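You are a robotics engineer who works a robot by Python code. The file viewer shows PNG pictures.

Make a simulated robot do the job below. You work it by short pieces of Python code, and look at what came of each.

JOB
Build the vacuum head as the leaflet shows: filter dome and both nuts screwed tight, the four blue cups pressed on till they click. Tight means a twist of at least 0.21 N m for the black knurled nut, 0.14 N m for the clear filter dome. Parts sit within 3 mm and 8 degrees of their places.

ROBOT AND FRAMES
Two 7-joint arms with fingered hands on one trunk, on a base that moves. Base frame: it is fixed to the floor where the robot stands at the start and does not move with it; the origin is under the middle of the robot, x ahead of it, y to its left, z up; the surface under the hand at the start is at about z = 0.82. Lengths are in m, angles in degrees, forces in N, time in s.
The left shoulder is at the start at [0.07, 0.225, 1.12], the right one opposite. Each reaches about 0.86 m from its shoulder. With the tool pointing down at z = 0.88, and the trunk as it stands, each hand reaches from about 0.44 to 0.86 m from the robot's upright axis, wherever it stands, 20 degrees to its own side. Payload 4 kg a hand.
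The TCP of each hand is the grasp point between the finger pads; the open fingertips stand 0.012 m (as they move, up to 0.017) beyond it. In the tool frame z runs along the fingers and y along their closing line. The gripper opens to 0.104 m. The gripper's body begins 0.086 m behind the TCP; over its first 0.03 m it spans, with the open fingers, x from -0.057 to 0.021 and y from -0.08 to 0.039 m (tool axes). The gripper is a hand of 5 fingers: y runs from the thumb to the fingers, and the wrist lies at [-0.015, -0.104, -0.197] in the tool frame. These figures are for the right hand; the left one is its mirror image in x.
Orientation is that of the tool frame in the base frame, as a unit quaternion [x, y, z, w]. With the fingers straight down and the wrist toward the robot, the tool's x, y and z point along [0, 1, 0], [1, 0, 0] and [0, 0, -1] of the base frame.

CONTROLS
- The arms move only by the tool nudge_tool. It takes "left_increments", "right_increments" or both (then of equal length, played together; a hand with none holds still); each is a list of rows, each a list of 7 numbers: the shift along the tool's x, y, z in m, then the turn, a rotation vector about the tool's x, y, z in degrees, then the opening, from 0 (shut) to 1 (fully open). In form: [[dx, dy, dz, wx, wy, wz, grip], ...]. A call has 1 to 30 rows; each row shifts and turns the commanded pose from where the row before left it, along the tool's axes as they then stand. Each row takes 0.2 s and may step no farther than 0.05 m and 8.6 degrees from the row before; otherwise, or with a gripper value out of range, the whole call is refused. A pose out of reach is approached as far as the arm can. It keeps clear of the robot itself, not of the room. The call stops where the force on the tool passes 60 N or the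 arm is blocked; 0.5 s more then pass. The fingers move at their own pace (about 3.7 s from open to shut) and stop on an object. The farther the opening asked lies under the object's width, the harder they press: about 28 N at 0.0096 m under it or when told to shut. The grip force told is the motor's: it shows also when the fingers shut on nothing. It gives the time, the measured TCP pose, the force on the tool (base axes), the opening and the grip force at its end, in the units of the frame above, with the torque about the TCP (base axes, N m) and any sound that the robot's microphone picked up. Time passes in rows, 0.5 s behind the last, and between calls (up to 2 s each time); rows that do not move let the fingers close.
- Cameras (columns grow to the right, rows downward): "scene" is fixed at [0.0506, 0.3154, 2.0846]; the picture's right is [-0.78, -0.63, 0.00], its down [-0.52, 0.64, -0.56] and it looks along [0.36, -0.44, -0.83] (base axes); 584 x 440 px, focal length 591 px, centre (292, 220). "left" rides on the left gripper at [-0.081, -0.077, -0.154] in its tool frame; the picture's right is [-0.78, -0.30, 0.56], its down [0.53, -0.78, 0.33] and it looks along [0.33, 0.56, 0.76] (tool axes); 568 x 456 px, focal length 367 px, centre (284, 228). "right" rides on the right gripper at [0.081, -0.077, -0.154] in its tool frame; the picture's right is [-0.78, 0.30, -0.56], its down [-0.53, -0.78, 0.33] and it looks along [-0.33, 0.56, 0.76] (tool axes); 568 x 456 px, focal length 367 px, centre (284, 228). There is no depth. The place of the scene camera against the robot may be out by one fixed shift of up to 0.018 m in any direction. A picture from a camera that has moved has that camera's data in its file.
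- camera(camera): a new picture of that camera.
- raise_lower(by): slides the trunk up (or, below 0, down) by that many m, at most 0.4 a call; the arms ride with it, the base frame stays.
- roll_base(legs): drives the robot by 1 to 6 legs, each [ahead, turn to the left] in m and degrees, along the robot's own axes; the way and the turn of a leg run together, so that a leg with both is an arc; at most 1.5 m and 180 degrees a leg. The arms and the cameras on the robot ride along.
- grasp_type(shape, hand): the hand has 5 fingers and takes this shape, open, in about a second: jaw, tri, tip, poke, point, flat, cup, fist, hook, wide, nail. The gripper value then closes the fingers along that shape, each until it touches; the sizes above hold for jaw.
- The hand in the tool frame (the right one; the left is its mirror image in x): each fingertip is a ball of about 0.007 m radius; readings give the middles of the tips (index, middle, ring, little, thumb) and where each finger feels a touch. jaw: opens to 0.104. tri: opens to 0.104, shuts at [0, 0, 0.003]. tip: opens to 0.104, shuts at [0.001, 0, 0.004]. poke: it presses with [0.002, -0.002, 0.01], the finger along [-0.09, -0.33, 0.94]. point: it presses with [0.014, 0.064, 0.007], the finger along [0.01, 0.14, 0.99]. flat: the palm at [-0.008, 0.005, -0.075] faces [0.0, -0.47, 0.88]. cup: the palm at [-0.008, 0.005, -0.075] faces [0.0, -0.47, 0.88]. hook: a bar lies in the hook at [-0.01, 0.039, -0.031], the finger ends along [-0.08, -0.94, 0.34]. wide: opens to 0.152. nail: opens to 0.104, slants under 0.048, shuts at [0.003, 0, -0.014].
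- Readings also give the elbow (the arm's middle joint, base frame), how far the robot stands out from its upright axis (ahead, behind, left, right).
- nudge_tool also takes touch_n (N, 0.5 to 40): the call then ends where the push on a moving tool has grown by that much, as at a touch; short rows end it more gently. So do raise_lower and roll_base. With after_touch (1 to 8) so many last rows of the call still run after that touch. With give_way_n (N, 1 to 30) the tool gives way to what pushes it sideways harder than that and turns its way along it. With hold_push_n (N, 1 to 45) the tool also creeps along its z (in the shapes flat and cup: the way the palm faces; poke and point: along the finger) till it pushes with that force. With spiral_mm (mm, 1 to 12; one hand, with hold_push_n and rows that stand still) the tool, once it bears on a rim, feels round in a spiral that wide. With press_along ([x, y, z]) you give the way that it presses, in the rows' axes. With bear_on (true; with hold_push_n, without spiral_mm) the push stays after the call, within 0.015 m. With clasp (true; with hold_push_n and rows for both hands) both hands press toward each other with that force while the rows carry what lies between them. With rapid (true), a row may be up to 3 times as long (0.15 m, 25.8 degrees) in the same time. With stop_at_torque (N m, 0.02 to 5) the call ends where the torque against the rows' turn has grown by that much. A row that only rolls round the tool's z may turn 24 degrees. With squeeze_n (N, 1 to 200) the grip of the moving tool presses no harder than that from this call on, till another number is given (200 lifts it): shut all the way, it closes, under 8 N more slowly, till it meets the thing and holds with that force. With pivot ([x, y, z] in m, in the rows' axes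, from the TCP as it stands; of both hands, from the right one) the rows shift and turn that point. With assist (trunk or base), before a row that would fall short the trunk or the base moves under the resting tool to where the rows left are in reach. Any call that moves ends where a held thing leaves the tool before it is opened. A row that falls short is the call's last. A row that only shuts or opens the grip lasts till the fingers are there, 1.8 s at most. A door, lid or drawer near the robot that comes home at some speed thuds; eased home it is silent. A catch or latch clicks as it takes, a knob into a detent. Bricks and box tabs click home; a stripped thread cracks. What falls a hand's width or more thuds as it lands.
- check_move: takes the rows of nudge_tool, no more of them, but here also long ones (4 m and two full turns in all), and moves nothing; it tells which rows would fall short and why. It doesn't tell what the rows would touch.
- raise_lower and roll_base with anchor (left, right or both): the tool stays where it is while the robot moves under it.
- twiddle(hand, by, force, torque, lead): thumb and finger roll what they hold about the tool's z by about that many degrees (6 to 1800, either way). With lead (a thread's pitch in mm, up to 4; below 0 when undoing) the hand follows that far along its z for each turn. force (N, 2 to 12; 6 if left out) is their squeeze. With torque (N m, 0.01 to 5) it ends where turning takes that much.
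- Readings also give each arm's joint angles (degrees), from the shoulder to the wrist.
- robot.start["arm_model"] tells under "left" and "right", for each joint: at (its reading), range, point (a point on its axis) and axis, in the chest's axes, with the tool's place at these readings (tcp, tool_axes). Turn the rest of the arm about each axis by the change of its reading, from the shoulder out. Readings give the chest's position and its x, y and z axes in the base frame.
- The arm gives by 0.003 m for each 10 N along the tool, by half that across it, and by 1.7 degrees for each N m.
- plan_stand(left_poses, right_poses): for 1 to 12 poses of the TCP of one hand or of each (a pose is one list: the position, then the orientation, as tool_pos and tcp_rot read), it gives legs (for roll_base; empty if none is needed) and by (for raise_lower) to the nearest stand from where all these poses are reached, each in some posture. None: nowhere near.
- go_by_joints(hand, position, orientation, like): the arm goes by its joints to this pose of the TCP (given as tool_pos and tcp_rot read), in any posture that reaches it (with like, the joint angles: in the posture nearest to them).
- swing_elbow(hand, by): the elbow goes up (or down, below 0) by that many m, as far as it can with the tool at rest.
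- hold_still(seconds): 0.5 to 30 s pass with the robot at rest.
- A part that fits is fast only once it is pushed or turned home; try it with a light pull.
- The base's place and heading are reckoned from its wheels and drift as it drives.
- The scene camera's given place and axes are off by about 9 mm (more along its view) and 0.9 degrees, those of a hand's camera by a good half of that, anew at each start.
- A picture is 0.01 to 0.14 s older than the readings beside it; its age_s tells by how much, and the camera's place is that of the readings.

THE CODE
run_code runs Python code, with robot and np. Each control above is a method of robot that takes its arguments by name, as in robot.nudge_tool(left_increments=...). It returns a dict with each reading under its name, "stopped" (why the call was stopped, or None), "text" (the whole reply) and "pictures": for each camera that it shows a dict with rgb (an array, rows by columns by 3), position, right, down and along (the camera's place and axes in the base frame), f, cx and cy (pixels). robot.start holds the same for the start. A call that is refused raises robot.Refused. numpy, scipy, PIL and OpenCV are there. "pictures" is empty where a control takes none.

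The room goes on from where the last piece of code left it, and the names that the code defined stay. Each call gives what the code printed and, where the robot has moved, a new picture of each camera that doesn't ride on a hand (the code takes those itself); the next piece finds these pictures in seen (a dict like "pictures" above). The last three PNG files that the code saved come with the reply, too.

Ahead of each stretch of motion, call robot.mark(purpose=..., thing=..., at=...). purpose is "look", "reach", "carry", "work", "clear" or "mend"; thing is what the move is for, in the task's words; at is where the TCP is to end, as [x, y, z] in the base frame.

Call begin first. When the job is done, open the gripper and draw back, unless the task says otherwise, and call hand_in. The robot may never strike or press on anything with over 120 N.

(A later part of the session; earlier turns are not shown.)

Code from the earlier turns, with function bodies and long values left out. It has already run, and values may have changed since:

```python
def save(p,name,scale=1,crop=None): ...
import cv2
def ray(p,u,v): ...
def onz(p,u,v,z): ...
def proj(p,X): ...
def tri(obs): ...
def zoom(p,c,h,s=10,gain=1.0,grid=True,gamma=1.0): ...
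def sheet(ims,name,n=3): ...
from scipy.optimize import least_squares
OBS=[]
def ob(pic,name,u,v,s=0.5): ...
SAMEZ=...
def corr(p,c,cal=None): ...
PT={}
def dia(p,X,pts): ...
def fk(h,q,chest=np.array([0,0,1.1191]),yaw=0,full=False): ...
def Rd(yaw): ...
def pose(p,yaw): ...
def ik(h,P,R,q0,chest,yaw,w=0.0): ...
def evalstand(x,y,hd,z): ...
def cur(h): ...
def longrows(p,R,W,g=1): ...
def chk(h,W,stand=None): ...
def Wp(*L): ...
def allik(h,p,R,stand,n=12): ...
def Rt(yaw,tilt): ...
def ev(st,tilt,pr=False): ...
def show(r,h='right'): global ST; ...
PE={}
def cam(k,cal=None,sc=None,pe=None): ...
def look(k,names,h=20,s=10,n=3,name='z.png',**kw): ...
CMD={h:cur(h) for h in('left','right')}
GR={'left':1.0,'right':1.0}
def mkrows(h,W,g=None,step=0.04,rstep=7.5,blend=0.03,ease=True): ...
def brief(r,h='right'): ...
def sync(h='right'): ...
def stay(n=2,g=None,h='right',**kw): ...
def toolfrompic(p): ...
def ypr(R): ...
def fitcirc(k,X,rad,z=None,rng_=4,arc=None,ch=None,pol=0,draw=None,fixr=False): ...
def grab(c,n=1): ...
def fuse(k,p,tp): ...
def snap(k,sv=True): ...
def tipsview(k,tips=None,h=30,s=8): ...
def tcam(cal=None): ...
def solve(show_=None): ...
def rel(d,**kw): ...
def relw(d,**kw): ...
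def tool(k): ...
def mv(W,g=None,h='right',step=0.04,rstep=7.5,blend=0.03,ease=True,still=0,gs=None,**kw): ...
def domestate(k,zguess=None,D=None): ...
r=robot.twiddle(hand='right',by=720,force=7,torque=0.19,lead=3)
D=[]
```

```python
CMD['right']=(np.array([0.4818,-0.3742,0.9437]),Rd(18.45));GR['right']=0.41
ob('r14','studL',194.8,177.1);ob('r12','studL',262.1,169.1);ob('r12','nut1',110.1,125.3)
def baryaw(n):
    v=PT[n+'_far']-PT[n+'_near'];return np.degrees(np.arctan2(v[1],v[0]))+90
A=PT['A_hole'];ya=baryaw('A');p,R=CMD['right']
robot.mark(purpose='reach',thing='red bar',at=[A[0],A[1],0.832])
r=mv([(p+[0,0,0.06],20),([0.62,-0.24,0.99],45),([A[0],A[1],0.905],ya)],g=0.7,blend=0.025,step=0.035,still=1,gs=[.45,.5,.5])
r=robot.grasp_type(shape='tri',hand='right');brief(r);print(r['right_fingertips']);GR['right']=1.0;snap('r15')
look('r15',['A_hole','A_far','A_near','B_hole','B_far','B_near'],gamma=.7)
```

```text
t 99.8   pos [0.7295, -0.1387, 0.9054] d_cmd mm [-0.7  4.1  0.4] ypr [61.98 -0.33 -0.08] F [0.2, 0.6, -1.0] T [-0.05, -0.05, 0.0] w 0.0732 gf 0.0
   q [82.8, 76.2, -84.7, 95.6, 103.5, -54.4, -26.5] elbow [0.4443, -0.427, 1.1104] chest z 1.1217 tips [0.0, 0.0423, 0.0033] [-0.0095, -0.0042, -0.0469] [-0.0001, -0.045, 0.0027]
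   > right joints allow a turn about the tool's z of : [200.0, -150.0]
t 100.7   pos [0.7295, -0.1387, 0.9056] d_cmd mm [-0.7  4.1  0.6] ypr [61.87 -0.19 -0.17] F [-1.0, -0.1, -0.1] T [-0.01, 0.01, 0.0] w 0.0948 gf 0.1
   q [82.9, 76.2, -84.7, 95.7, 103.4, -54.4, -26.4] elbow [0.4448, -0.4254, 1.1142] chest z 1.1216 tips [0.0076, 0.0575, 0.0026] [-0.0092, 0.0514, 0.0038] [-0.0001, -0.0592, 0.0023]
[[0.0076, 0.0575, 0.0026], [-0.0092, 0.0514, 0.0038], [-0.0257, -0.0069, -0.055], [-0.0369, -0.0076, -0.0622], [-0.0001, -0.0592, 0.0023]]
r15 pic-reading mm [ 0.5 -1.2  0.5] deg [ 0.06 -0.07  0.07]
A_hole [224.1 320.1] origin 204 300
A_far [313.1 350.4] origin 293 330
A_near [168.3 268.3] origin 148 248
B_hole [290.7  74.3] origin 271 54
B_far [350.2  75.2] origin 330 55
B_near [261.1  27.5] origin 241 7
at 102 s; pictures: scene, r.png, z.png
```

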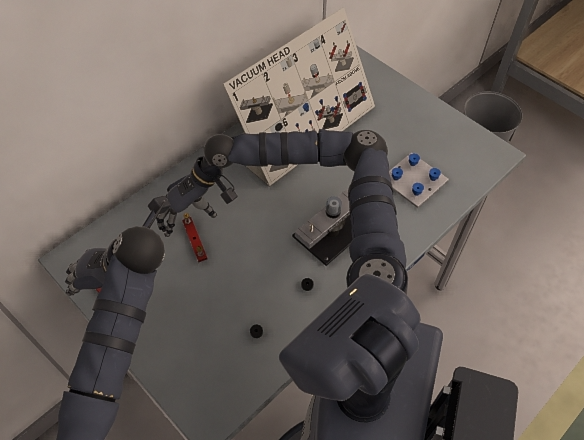

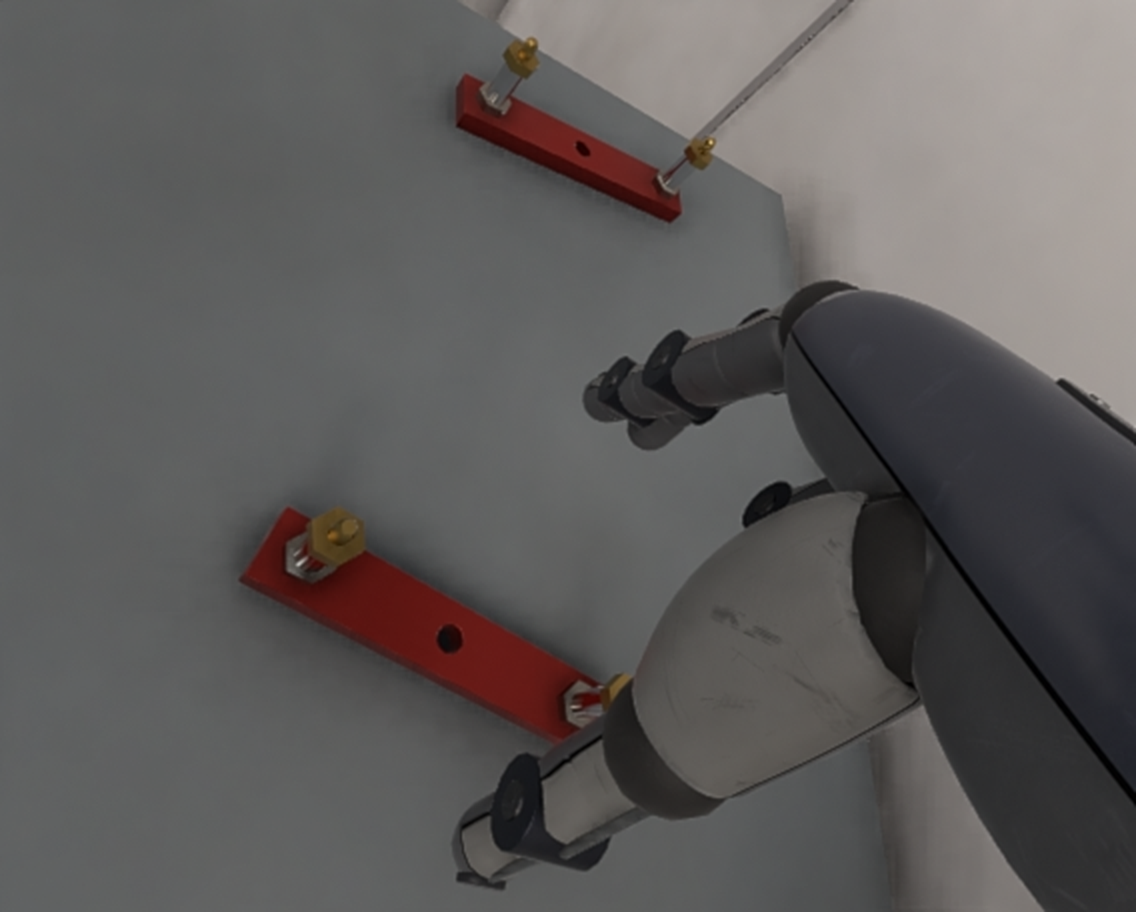

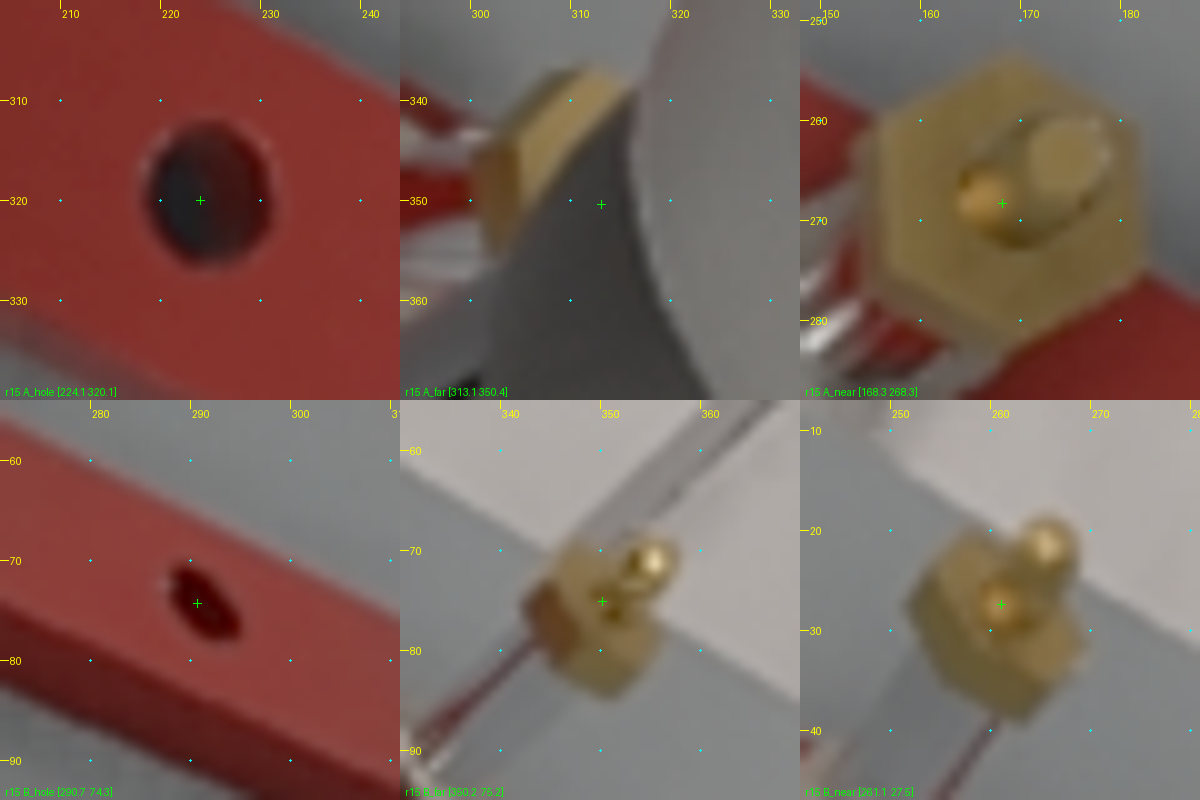

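```python
a=fitcirc('r15',PT['A_hole'],.005,rng_=2,ch=[1,0,0]);print(a)
for o in [('A_hole',*a[0],.3),('A_near',169,267.6),('B_hole',291.5,74.3),('B_far',350.9,75.1),('B_near',262,27.2)]: ob('r15',*o)
solve(['A_hole','A_far','A_near','B_hole','B_far','B_near','studL','studR','studLb'])
A=PT['A_hole'];ya=baryaw('A');print(ya,baryaw('B'))
c=cam('r15');print('corners',onz(c,144.3,253.5,A[2]),onz(c,121.7,288,A[2]))
CMD['right']=(CMD['right'][0]+[-0.0003,0.002,0.0005],CMD['right'][1])
tg=np.array([A[0],A[1],0.839])-Rd(ya)@[-0.001,-0.0015,0]
r=mv([(tg,ya)],g=0.42,step=0.012,still=1);snap('r16')
a=fitcirc('r16',PT['A_hole'],.005,rng_=3,ch=[1,0,0]);P,R=tool('r16');print(a,'in tool',R.T@(a[1]-P));print(r['right_fingertips'])
```

```text
(array([225.0365, 319.5328]), array([ 0.7309, -0.1425,  0.8303]), np.float64(0.004509312716293747), np.float64(0.06829146288748945))
right [-3.154   4.6968  5.4407] [0.119  0.0293 0.0176] [0.4605 0.533  0.9651] cost 16.774658132370693 88 {0: array([-0.0001,  0.0001, -0.0087])}
A_hole [ 0.7303 -0.1426  0.8305] [0.8 0.5 1.1]
A_far [ 0.7762 -0.167   0.8606] [0.8 0.5 1. ]
A_near [ 0.6844 -0.1182  0.8606] [0.7 0.5 1. ]
B_hole [0.8154 0.0927 0.8306] [1.1 0.9 1.1]
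B_far [0.8672 0.0894 0.8605] [1.2 0.9 1.1]
B_near [0.7635 0.096  0.8606] [1.  0.9 1. ]
studL [ 0.4879 -0.3012  0.9385] [0.8 0.5 1.2]
studR [ 0.4699 -0.4494  0.9386] [0.8 0.7 1.2]
studLb [ 0.4879 -0.3012  0.9107] [0.8 0.5 1.5]
62.01536669249492 86.3464537920789
corners [ 0.6791 -0.1019  0.8305] [ 0.6672 -0.1231  0.8305]
t 106.3   pos [0.7297, -0.1406, 0.8396] d_cmd mm [-0.5  0.2  0.6] ypr [61.87 -0.19 -0.17] F [-0.5, -0.6, 0.6] T [-0.03, -0.02, 0.01] w 0.0426 gf 0.1
   q [75.2, 74.9, -86.5, 93.7, 103.1, -45.7, -30.1] elbow [0.4493, -0.4215, 1.0978] chest z 1.1216 tips [0.0073, 0.0289, 0.0034] [-0.0086, 0.0295, 0.004] [0.0001, -0.0296, 0.003]
   > right joints allow a turn about the tool's z of : [180.0, -150.0]
r16 pic-reading mm [0.2 0.2 1.1] deg [ 0.11 -0.04 -0.02]
(array([281.0945, 299.1517]), array([ 0.7307, -0.1427,  0.8305]), np.float64(0.004557555535483312), np.float64(0.10271119575717795)) in tool [-0.0018 -0.0015  0.0096]
[[0.0073, 0.0289, 0.0034], [-0.0086, 0.0295, 0.004], [-0.0257, -0.0069, -0.055], [-0.0364, -0.0096, -0.0606], [0.0001, -0.0296, 0.003]]
at 106 s; pictures: scene, r.png
```

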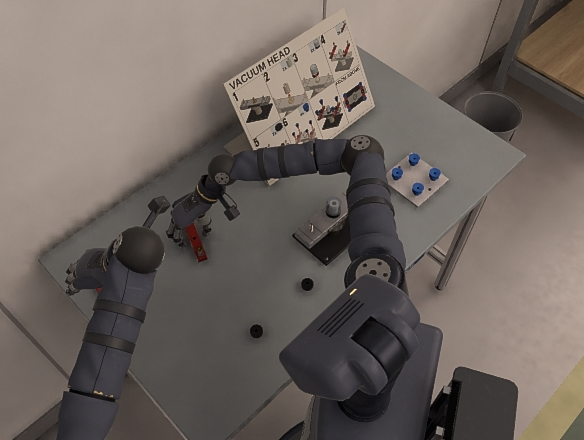

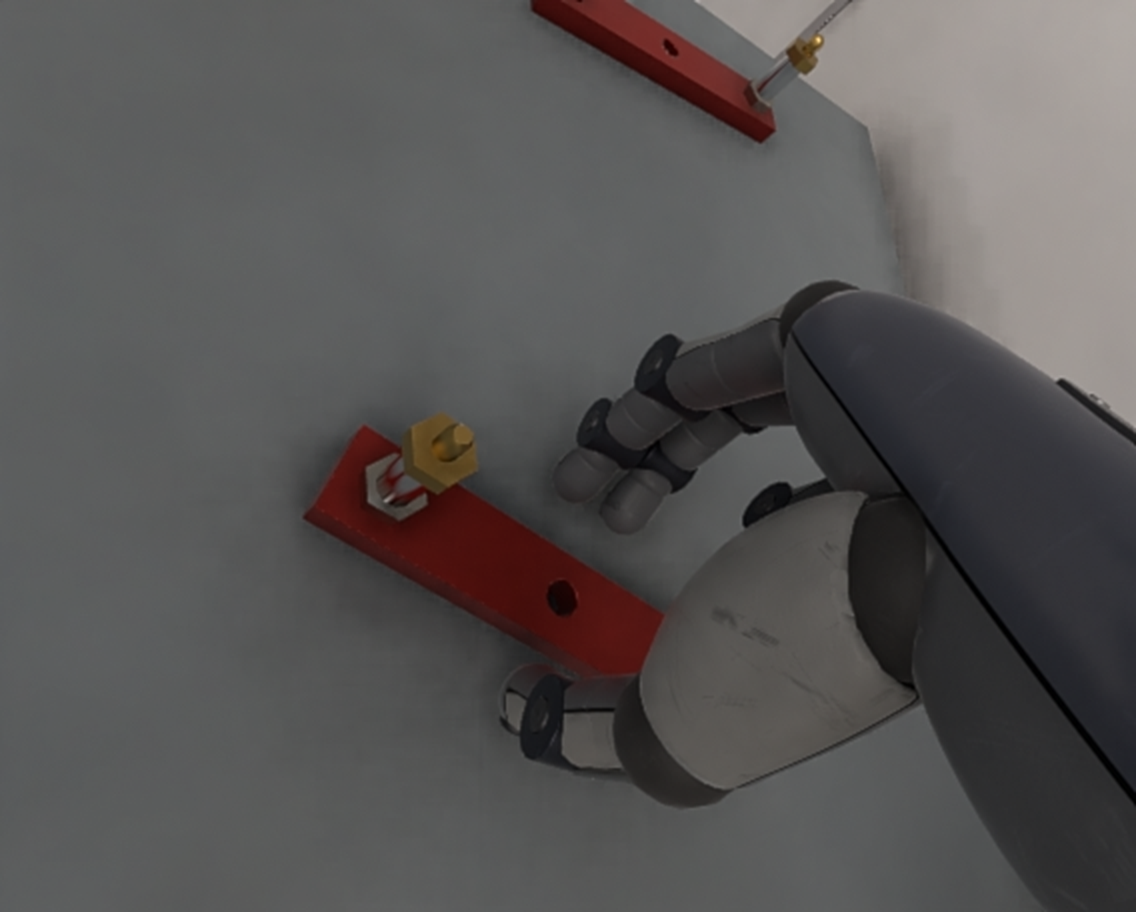

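```python
ob('r16','A_hole',*a[0],.3)
r=rel([-0.0008,0,0.012],step=0.0012,ease=False,touch_n=2)
if r['stopped']:
    r=rel([0,0,-0.0006],g=0,still=4,squeeze_n=12)
snap('r17')
a=fitcirc('r17',PT['A_hole'],.0046,rng_=4,ch=[1,0,0]);P,R=tool('r17');print(a,'in tool',R.T@(a[1]-P))
```

```text
t 108.7 STOP stopped in row 10 (right hand): the force on the tool changed by as much as was asked; the commanded pose now lies on the row's line, as far along as the tool got pos [0.7316, -0.141, 0.8317] d_cmd mm [1. 0. 0.] ypr [61.98 -0.31 -0.19] F [0.2, -0.5, 1.0] T [-0.02, 0.02, -0.01] w 0.0436 gf 0.1
   q [74.2, 74.5, -86.5, 92.8, 103.4, -44.9, -31.1] elbow [0.4495, -0.4196, 1.0958] chest z 1.1216 tips [0.0073, 0.0289, 0.0034] [-0.0086, 0.0295, 0.004] [0.0001, -0.0296, 0.003]
   > right_touch : [None, None, None, None, [0.0038, -0.0341, 0.0122]]
   > right joints allow a turn about the tool's z of : [180.0, -140.0]
   > stopped in row 10 (right hand) : the force on the tool changed by as much as was asked; the commanded pose now lies on the row's line, as far along as the tool got
t 111.0   pos [0.731, -0.1416, 0.8332] d_cmd mm [ 0.4 -0.6  0.9] ypr [61.87 -0.33 -0.08] F [-0.5, 0.0, 0.2] T [0.0, 0.0, 0.01] w 0.0194 gf 12.2
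   q [74.2, 74.6, -86.5, 92.9, 103.4, -44.9, -31.1] elbow [0.4501, -0.419, 1.092] chest z 1.1216 tips [0.0097, 0.016, 0.0041] [-0.0079, 0.0167, 0.0039] [0.001, -0.0175, 0.0032]
   > right_mean force : [0.15, -0.06, -0.06]
   > right_touch : [[0.0093, 0.0113, 0.0042], [-0.0089, 0.0114, 0.0041], None, None, [-0.0001, -0.0133, 0.0028]]
   > right joints allow a turn about the tool's z of : [180.0, -140.0]
r17 pic-reading mm [ 0.5 -0.7  0.6] deg [ 0.2  -0.02  0.05]
(array([286.252 , 294.0997]), array([ 0.731 , -0.1429,  0.8305]), np.float64(0.004564252004641084), np.float64(0.11902728465018696)) in tool [-0.0002 -0.001   0.003 ]
at 111 s; pictures: scene, r.png
```

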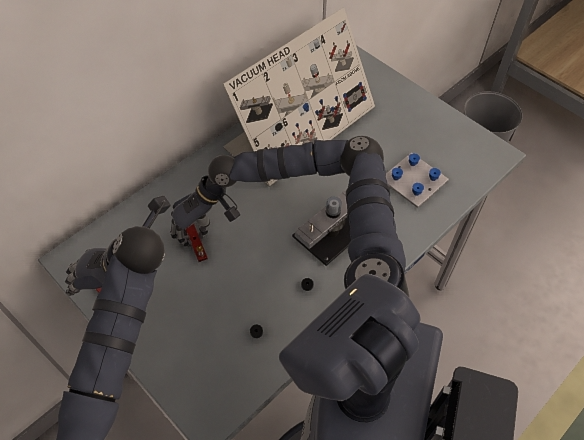

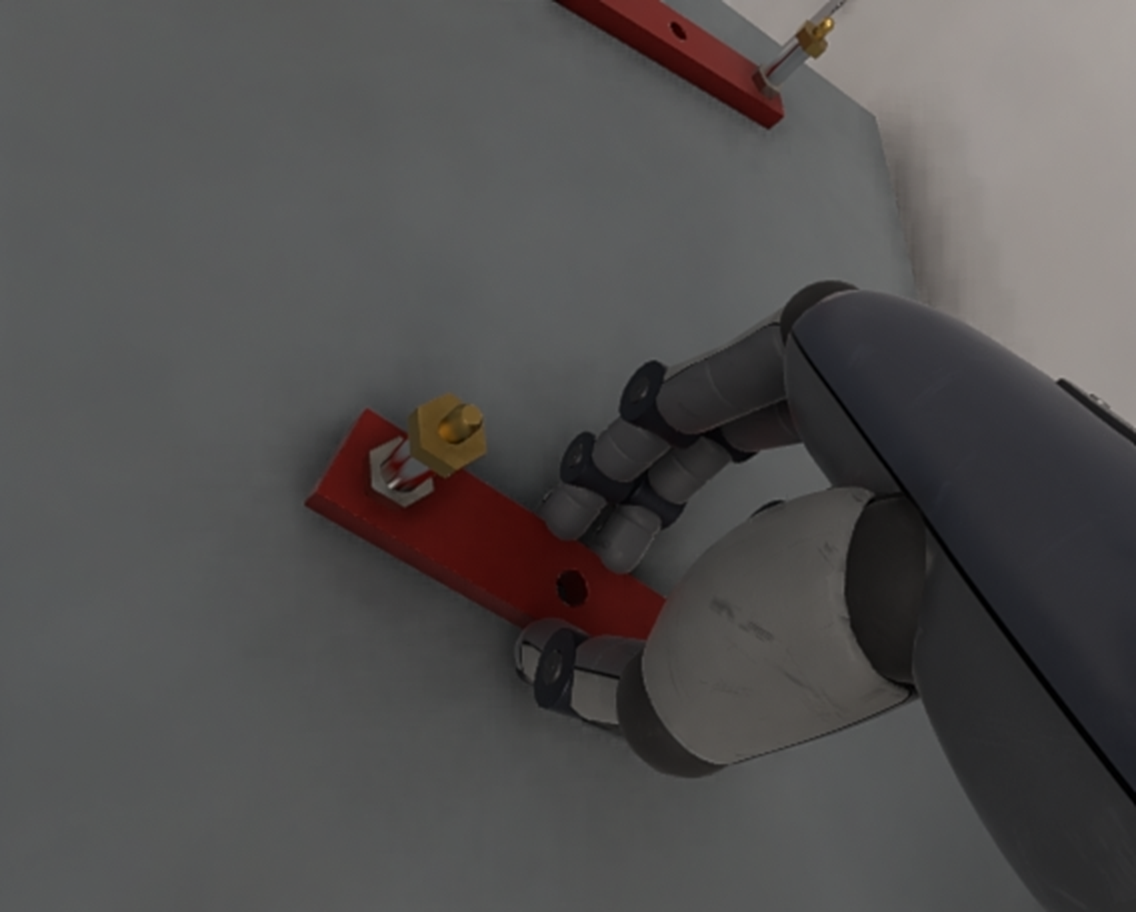

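```python
s=PT['studR']
robot.mark(purpose='carry',thing='red bar',at=[s[0],s[1],0.924])
r=relw([0,0,0.016],step=0.006);snap('r18')
def barstate(k,zt=0.0025,D=None):
    P,R=tool(k);a=fitcirc(k,P+R@[0,-0.001,zt],.0046,rng_=4,ch=[1,0,0],draw=D)
    print('hole px',a[0],'tool',R.T@(a[1]-P),'world',a[1],'r',a[2]);return a[1]
barstate('r17');barstate('r18')
sheet([zoom(cam(k),(225,255),80,4,gamma=.7) for k in('r17','r18')],'z.png')
```

```text
t 112.1   pos [0.7319, -0.1417, 0.8479] d_cmd mm [ 1.3 -0.7 -0.4] ypr [61.87 -0.33 -0.08] F [-0.5, 0.3, -2.4] T [-0.01, 0.03, -0.04] w 0.0194 gf 12.4
   q [75.5, 75.0, -85.5, 93.5, 103.2, -47.1, -30.1] elbow [0.4486, -0.4219, 1.0964] chest z 1.1216 tips [0.0097, 0.016, 0.0041] [-0.0079, 0.0167, 0.0039] [0.001, -0.0175, 0.0032]
   > right_touch : [[0.0095, 0.0112, 0.0044], [-0.0088, 0.0106, 0.0042], None, None, [-0.0004, -0.0137, 0.0024]]
   > right joints allow a turn about the tool's z of : [180.0, -140.0]
r18 pic-reading mm [-1.3 -0.2  0.7] deg [ 0.23  0.01 -0.07]
hole px [286.2503 294.1062] tool [ 0.0001 -0.0012  0.0025] world [ 0.7306 -0.143   0.831 ] r 0.004547692896784142
hole px [286.247  294.1159] tool [ 0.0001 -0.0012  0.0025] world [ 0.7306 -0.1428  0.8457] r 0.0044542744372652225
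at 112 s; pictures: scene, r.png, z.png
```

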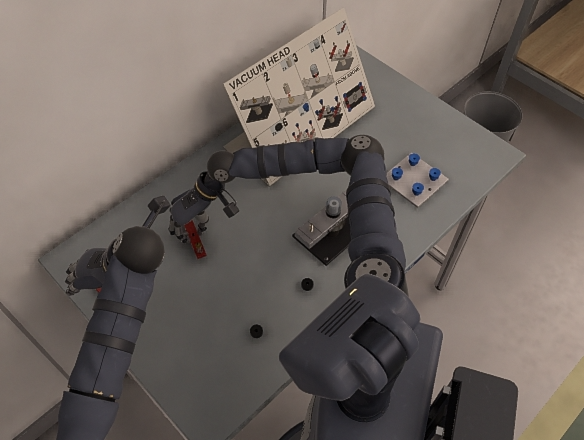

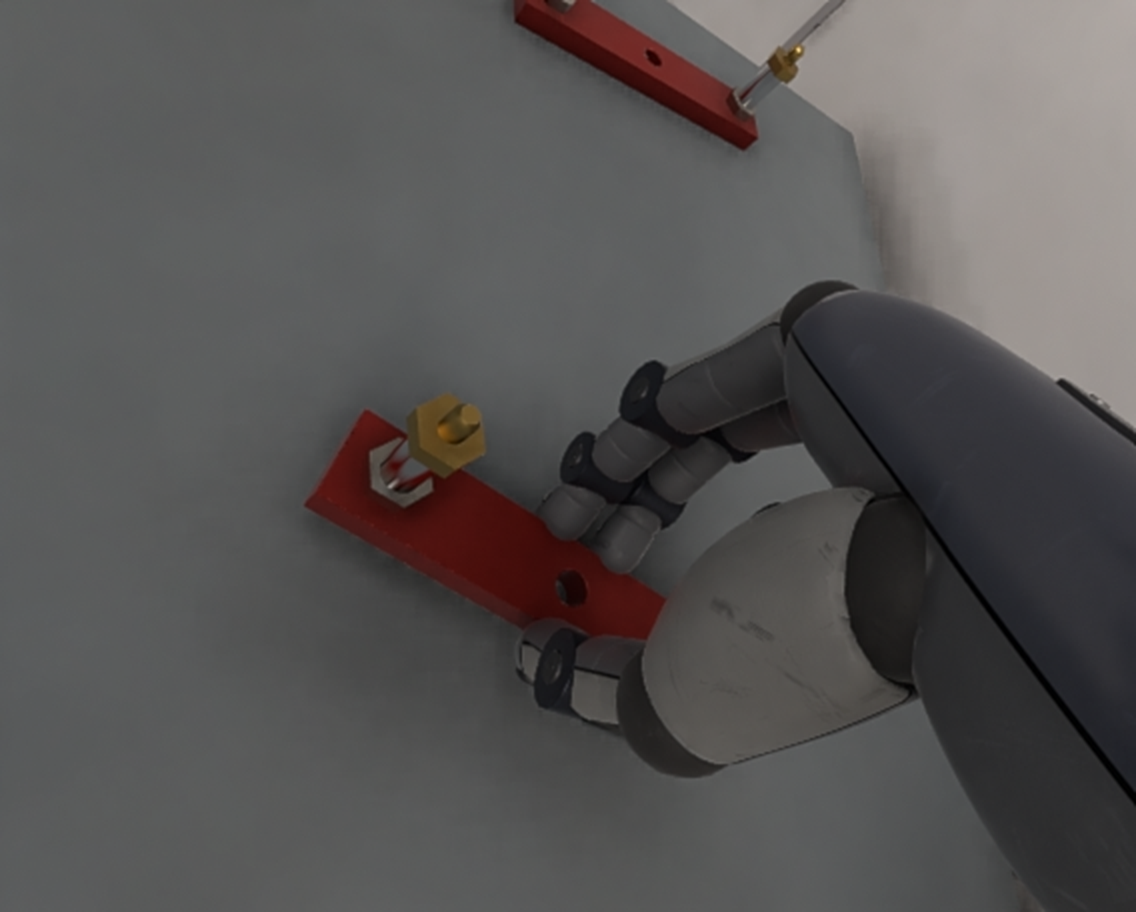

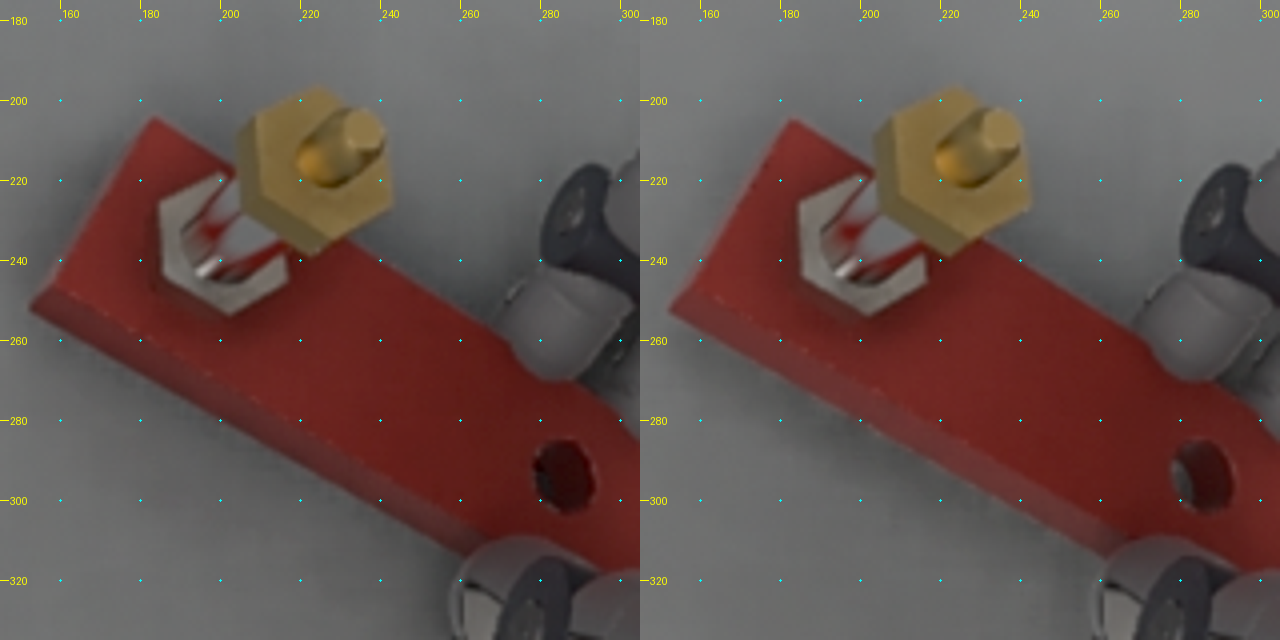

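```python
def fitline(k,A,B,rng_=3,ch=None,pol=0,n=25,pts=False):
    from scipy.ndimage import map_coordinates,gaussian_filter1d
    c=cam(k) if isinstance(k,str) else k;img=c['rgb'].astype(float);g=img.mean(2) if ch is None else img@np.array(ch,float)
    A=np.array(A,float);B=np.array(B,float)
    uv=proj(c,A+np.linspace(0,1,n)[:,None]*(B-A));T=uv[-1]-uv[0];N=np.array([T[1],-T[0]])/np.linalg.norm(T)
    t=np.arange(-rng_,rng_+.01,.1);S=uv[:,None]+t[None,:,None]*N
    v=map_coordinates(g,[S[...,1]-.5,S[...,0]-.5],order=3,mode='nearest');dv=gaussian_filter1d(v,3,axis=1,order=1);dv=np.abs(dv) if pol==0 else dv*pol
    o=t[dv.argmax(1)];x=np.linspace(0,1,n);s=least_squares(lambda p:p[0]+p[1]*x-o,[np.median(o),0],loss='cauchy',f_scale=.3).x
    a=onz(c,*(uv[0]+s[0]*N),A[2]);b=onz(c,*(uv[-1]+(s[0]+s[1])*N),B[2])
    return a,b,np.degrees(np.arctan2(*(b-a)[[1,0]]))
def baredge(k,zt=.0025):
    P,R=tool(k);a,b,an=fitline(k,P+R@[.06,.011,zt],P+R@[.018,.011,zt],ch=[0,1,0],rng_=4);a2,b2,an2=fitline(k,P+R@[.06,-.0132,zt+.01],P+R@[.008,-.0132,zt+.01],ch=[0,1,0],rng_=4)
    print(R.T@(a-P),R.T@(b-P),R.T@(a2-P),R.T@(b2-P),'world angle',round(an,2),round(an2,2),'tool yaw-90',ypr(R)[0]-90)
baredge('r18')
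v=PT['studL']-PT['studR'];YF=np.degrees(np.arctan2(v[1],v[0]));print(YF)
s=PT['studR'];p,R=CMD['right']
tg=np.array([s[0],s[1],0.978])-Rd(YF)@[0.0001,-0.0012,0]
r=mv([(p+[-0.01,-0.01,0.07],63),([0.6,-0.30,1.0],73),(tg+[0.02,0.005,0.022],YF),(tg,YF)],step=0.03,blend=0.02,still=1);snap('r19')
look('r19',['studR'],h=70,s=7,gamma=.7);barstate('r19');baredge('r19')
```

```text
[0.06   0.0101 0.0025] [0.0181 0.0104 0.0025] [ 0.06   -0.0133  0.0125] [ 0.0079 -0.0129  0.0125] world angle -27.74 -27.66 tool yaw-90 -28.11
83.09060343094264
t 116.2   pos [0.4709, -0.4482, 0.9779] d_cmd mm [ 0.7  0.1 -0.1] ypr [82.89 -0.22 -0.13] F [-0.7, 0.3, -0.9] T [-0.02, -0.01, -0.01] w 0.0194 gf 11.9
   q [91.1, 126.3, -80.7, 96.8, 128.0, -98.6, -84.8] elbow [0.1714, -0.4909, 1.1202] chest z 1.121 tips [0.0097, 0.016, 0.0041] [-0.0079, 0.0167, 0.0039] [0.001, -0.0175, 0.0032]
   > right_touch : [[0.0092, 0.0102, 0.0038], [-0.0084, 0.0106, 0.004], None, None, [-0.0005, -0.0131, 0.0027]]
   > right joints allow a turn about the tool's z of : [280.0, -100.0]
r19 pic-reading mm [ 0.2 -0.8  0.8] deg [ 0.01 -0.1  -0.  ]
studR [248.4 305.7] origin 178 236
hole px [285.8372 294.3037] tool [ 0.0003 -0.0014  0.0025] world [ 0.4705 -0.45    0.9758] r 0.004706482045144335
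[0.0601 0.0096 0.0025] [0.0181 0.0105 0.0025] [ 0.06   -0.0137  0.0125] [ 0.0079 -0.0128  0.0125] world angle -5.91 -6.15 tool yaw-90 -7.109999999999999
at 116 s; pictures: scene, r.png, z.png
```

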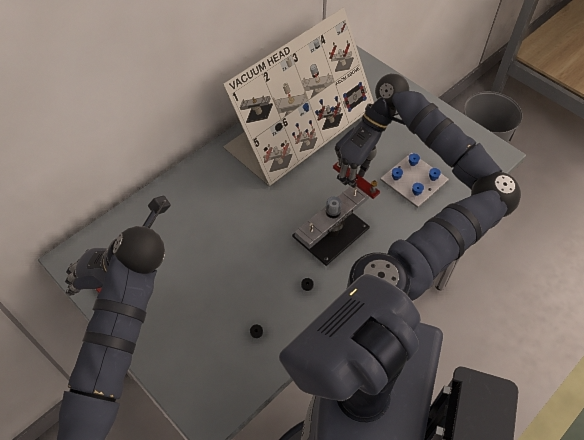

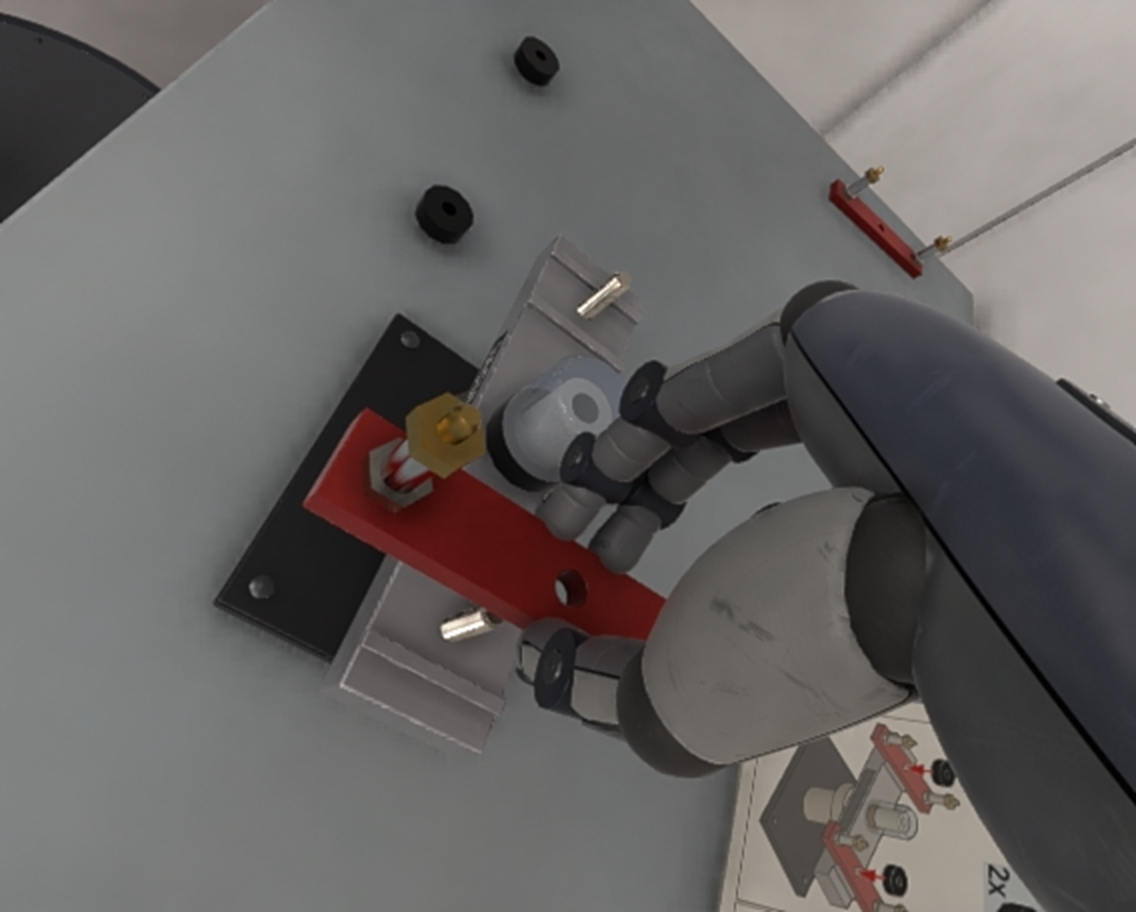

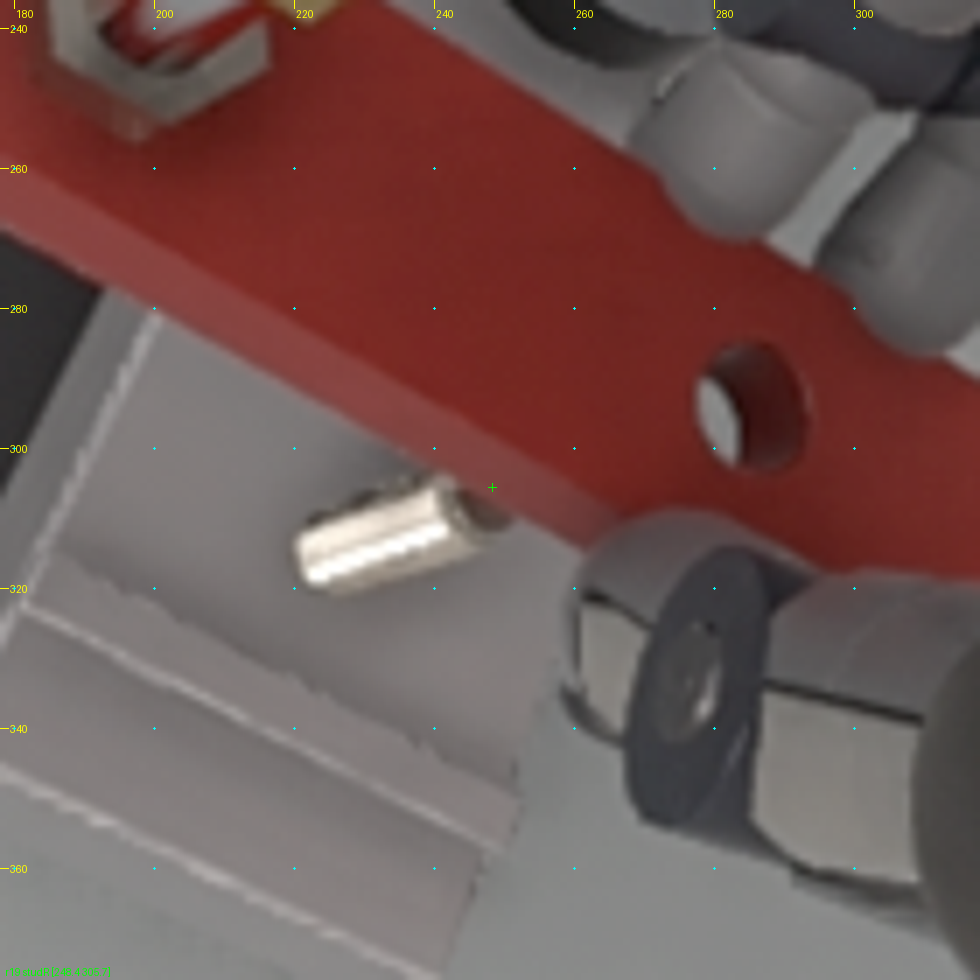

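```python
c=cam('r19')
PT['scrR']=onz(c,130.5,293.5,.829);PT['scrL']=onz(c,205,170,.829);PT['cNR']=onz(c,170.5,342,.9107);PT['cNL']=onz(cam('r11'),179.5,177,.9107);PT['cFR']=onz(c,241,376,.9107)
ims=look('r19',['scrR','scrL','cNR','cFR','cNL','studL','nut1','nut2','B_hole'],h=12,s=10,gamma=.6,name=None)+look('r11',['scrR','scrL','cNL'],h=12,s=10,gamma=.6,name=None)+look('r5',['scrL','cNL'],h=12,s=10,gamma=.6,name=None)+look('r0',['scrR','scrL','cNR','cNL'],h=12,s=10,gamma=.6,name=None)
sheet(ims,'z.png',5)
```

```text
scrR [130.5 293.5] origin 118 282
scrL [205. 170.] origin 193 158
cNR [170.5 342. ] origin 158 330
cFR [241. 376.] origin 229 364
cNL [281.3 116.8] origin 269 105
studL [313.4 138.3] origin 301 126
nut1 [225.4 103.8] origin 213 92
nut2 [271.1  27. ] origin 259 15
B_hole [441.7 113.1] origin 430 101
scrR [108.9 440. ] origin 97 428
scrL [118.  252.6] origin 106 241
cNL [179.5 177. ] origin 168 165
scrL [ 85.5 269.8] origin 74 258
cNL [128.6 174.9] origin 117 163
scrR [159.7 332.6] origin 148 321
scrL [ 62.5 268.6] origin 51 257
cNR [218.8 323.3] origin 207 311
cNL [ 57.3 210. ] origin 45 198
at 116 s; pictures: z.png
```

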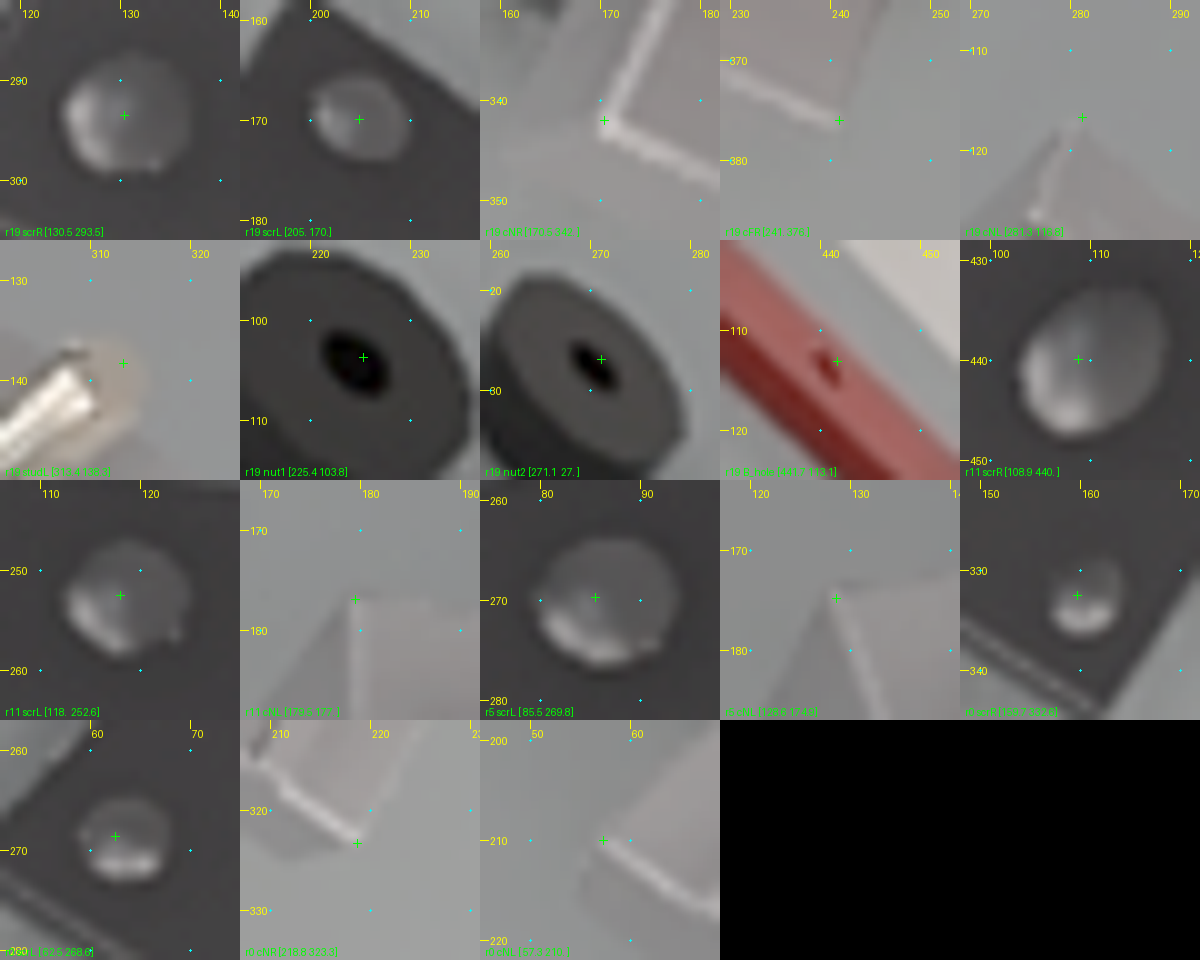

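```python
for o in [('scrR',130.8,293.5),('scrL',205,169.8),('cNR',170.2,343.2),('cFR',241.2,376.6),('cNL',279.8,117.9),('studL',312.6,139.3,.8),('nut1',224.6,104.5),('nut2',270.4,27.6),('B_hole',440.7,113.9),('studR',248.3,306.3,1),('studRb',225.3,315,1)]: ob('r19',*o)
for o in [('r11','scrR',110.3,440),('r11','scrL',118.8,252.7),('r11','cNL',178.7,176.8),('r5','scrL',86.6,270.1),('r5','cNL',128.3,174.1),('r0','scrR',160.7,332.4),('r0','scrL',63.4,268.9),('r0','cNR',218.7,323),('r0','cNL',57.3,210)]: ob(*o)
SAMEZ+=[('scrR','scrL'),('cNR','cNL'),('cNR','cFR'),('cNR','studLb')]
solve(['studL','studR','studLb','spig','scrR','scrL','cNR','cNL','cFR','B_hole'])
hh=barstate('r19');baredge('r19');print('offset',(PT['studR']-hh)*1000)
for a,b in(('studL','studR'),('scrL','scrR'),('cNL','cNR'),('cFR','cNR')):
    v=PT[a]-PT[b];print(np.degrees(np.arctan2(v[1],v[0])),np.linalg.norm(v))
print(tool('r19')[0],ypr(tool('r19')[1]),CMD['right'][0])
D=[];print('dome base',fitcirc('r19',[*PT['boss'][:2],PT['studLb'][2]],.018,arc=(150,270),fixr=True,draw=D,pol=1)[1],fitcirc('r19',[*PT['boss'][:2],PT['studLb'][2]+.01],.018,arc=(150,270),fixr=True,draw=D,pol=-1)[1]);sheet(D,'d.png')
```

```text
right [-3.3078  4.8344  5.6182] [0.1467 0.0804 0.0169] [0.4236 0.4974 0.864 ] cost 20.74605697596358 109 {0: array([-0.0002,  0.0004, -0.0089])}
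studL [ 0.4882 -0.3011  0.9381] [0.6 0.5 0.9]
studR [ 0.4702 -0.4496  0.9381] [0.6 0.5 0.9]
studLb [ 0.4882 -0.3011  0.9097] [0.6 0.5 1. ]
spig [ 0.4792 -0.3753  0.9377] [0.6 0.4 1.2]
scrR [ 0.4232 -0.4372  0.832 ] [0.6 0.5 1.3]
scrL [ 0.4395 -0.3023  0.832 ] [0.6 0.6 1.3]
cNR [ 0.4428 -0.4763  0.9097] [0.6 0.5 1. ]
cNL [ 0.4676 -0.2693  0.9097] [0.6 0.6 1. ]
cFR [ 0.4914 -0.4816  0.9097] [0.7 0.6 1. ]
B_hole [0.8157 0.0927 0.8305] [1.  0.8 1. ]
hole px [285.8303 294.2974] tool [ 0.0003 -0.0015  0.0025] world [ 0.4707 -0.4497  0.9762] r 0.0047036741980610456
[0.06   0.0097 0.0025] [0.0181 0.0105 0.0025] [ 0.06   -0.0136  0.0125] [ 0.0079 -0.0128  0.0125] world angle -6.09 -6.18 tool yaw-90 -7.1200000000000045
offset [ -0.5503   0.1266 -38.053 ]
83.08809160328349 0.14956487396482476
83.09897910726794 0.13595764582543898
83.16259946512716 0.20855936891423202
-6.156571618808752 0.04890358529543261
[ 0.4712 -0.4483  0.9787] [82.88 -0.29 -0.07] [ 0.4702 -0.4483  0.978 ]
dome base [ 0.4795 -0.3747  0.9097] [ 0.4804 -0.3737  0.9197]
at 116 s; pictures: d.png
```

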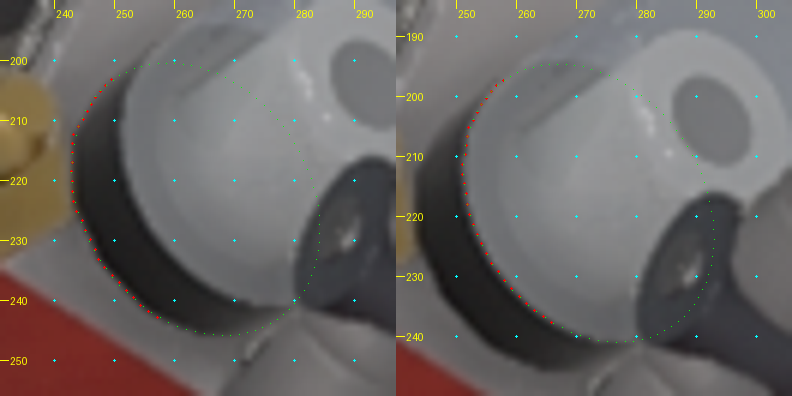

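```python
p,R=CMD['right']
r=mv([(p+[-0.0003,0.0001,-0.0255],YF-0.7)],step=0.008,still=1);snap('r20',False)
def track(k0,k1,name,h=9,srch=6):
    """find landmark in k1 by warping the patch from k0 over a horizontal plane"""
    c0,c1=cam(k0),cam(k1);X=PT[name];o=[o for o in OBS if o[0]==k0 and o[1]==name]
    Q=X+np.array([[.01,0,0],[0,.01,0],[-.01,0,0],[0,-.01,0]]);d0=np.array(o[0][2:4])-proj(c0,X) if o else 0
    u=proj(c1,X)
    if not(h+srch<u[0]<568-h-srch and h+srch<u[1]<456-h-srch): return None
    S=4;n=(h+srch)*2*S
    def W(c,src): return cv2.warpPerspective(c['rgb'].astype(np.float32),cv2.getPerspectiveTransform(np.float32(src-.5),np.float32((proj(c1,Q)-u)*S+n/2)),(n,n),flags=cv2.INTER_CUBIC)
    T=W(c0,proj(c0,Q)+d0)[srch*S:-srch*S,srch*S:-srch*S];I=W(c1,proj(c1,Q))
    m=cv2.matchTemplate(I,T,cv2.TM_CCOEFF_NORMED);j=np.unravel_index(m.argmax(),m.shape)
    d=(np.array(j[::-1])-srch*S)/S;return u+d,d,m.max()
def locate(k,refs,thr=.8):
    """track landmarks from reference pictures and adjust only this picture's pose"""
    global OBS
    for k0,names in refs:
        for n in names:
            t=track(k0,k,n)
            if t is None: continue
            print(n,t[1],round(float(t[2]),2),end='; ')
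            if t[2]>thr: OBS[:]=[o for o in OBS if o[:2]!=(k,n)];ob(k,n,*t[0],.4)
    G=[o for o in OBS if o[0]==k];UV=np.array([o[2:5] for o in G],float);X=np.array([PT[o[1]] for o in G])
    s=least_squares(lambda e:np.r_[((proj(cam(k,pe={k:e}),X)-UV[:,:2])/UV[:,2:]).ravel(),e/[.0006,.0006,.0006,.0015,.0015,.0015]],np.zeros(6),x_scale=.001,loss='soft_l1',f_scale=2)
    PE[k]=s.x;P,R=tool(k);print('\n',k,'tool',P,ypr(R),'cost',round(s.cost,1),'d_cmd',((P-CMD['right'][0])*1000).round(1))
locate('r20',[('r19',['scrR','scrL','cNR','cFR','cNL','nut1','nut2'])])
hh=barstate('r20');baredge('r20');print('offset',(PT['studR']-hh)*1000)
look('r20',['studR'],h=70,s=7,gamma=.7)
```

```text
t 118.0   pos [0.4718, -0.4484, 0.9513] d_cmd mm [ 1.9 -0.2 -1.2] ypr [82.43 -0.24  0.1 ] F [0.2, -1.0, -1.9] T [0.01, -0.01, 0.02] w 0.0194 gf 11.4
   q [91.9, 126.9, -85.6, 97.4, 126.8, -94.9, -86.9] elbow [0.1683, -0.4899, 1.1171] chest z 1.121 tips [0.0097, 0.016, 0.0041] [-0.0079, 0.0167, 0.0039] [0.001, -0.0175, 0.0032]
   > right_touch : [[0.0088, 0.0107, 0.0044], [-0.0089, 0.0112, 0.0038], None, None, [0.0004, -0.0126, 0.0029]]
   > right joints allow a turn about the tool's z of : [230.0, -100.0]
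r20 pic-reading mm [ 0.6  0.1 -0.3] deg [ 0.32 -0.05  0.11]
scrR [0.   0.75] 0.98; scrL [0.  0.5] 0.99; cNR [0.   0.75] 0.92; cFR [-0.5   0.75] 0.88; cNL [0.   0.25] 0.61; nut1 [0.   0.25] 1.0; 
 r20 tool [ 0.472  -0.448   0.9513] [82.42 -0.23  0.02] cost 0.9 d_cmd [ 2.1  0.2 -1.2]
hole px [285.808  293.7624] tool [ 0.0004 -0.0012  0.0025] world [ 0.4715 -0.4492  0.9488] r 0.004639067536796259
[0.06   0.0103 0.0025] [0.0181 0.0103 0.0025] [ 0.06   -0.0137  0.0125] [ 0.0079 -0.0128  0.0125] world angle -7.62 -6.55 tool yaw-90 -7.579999999999998
offset [ -1.2924  -0.4612 -10.7202]
studR [271.8 297.9] origin 202 228
at 118 s; pictures: scene, z.png
```

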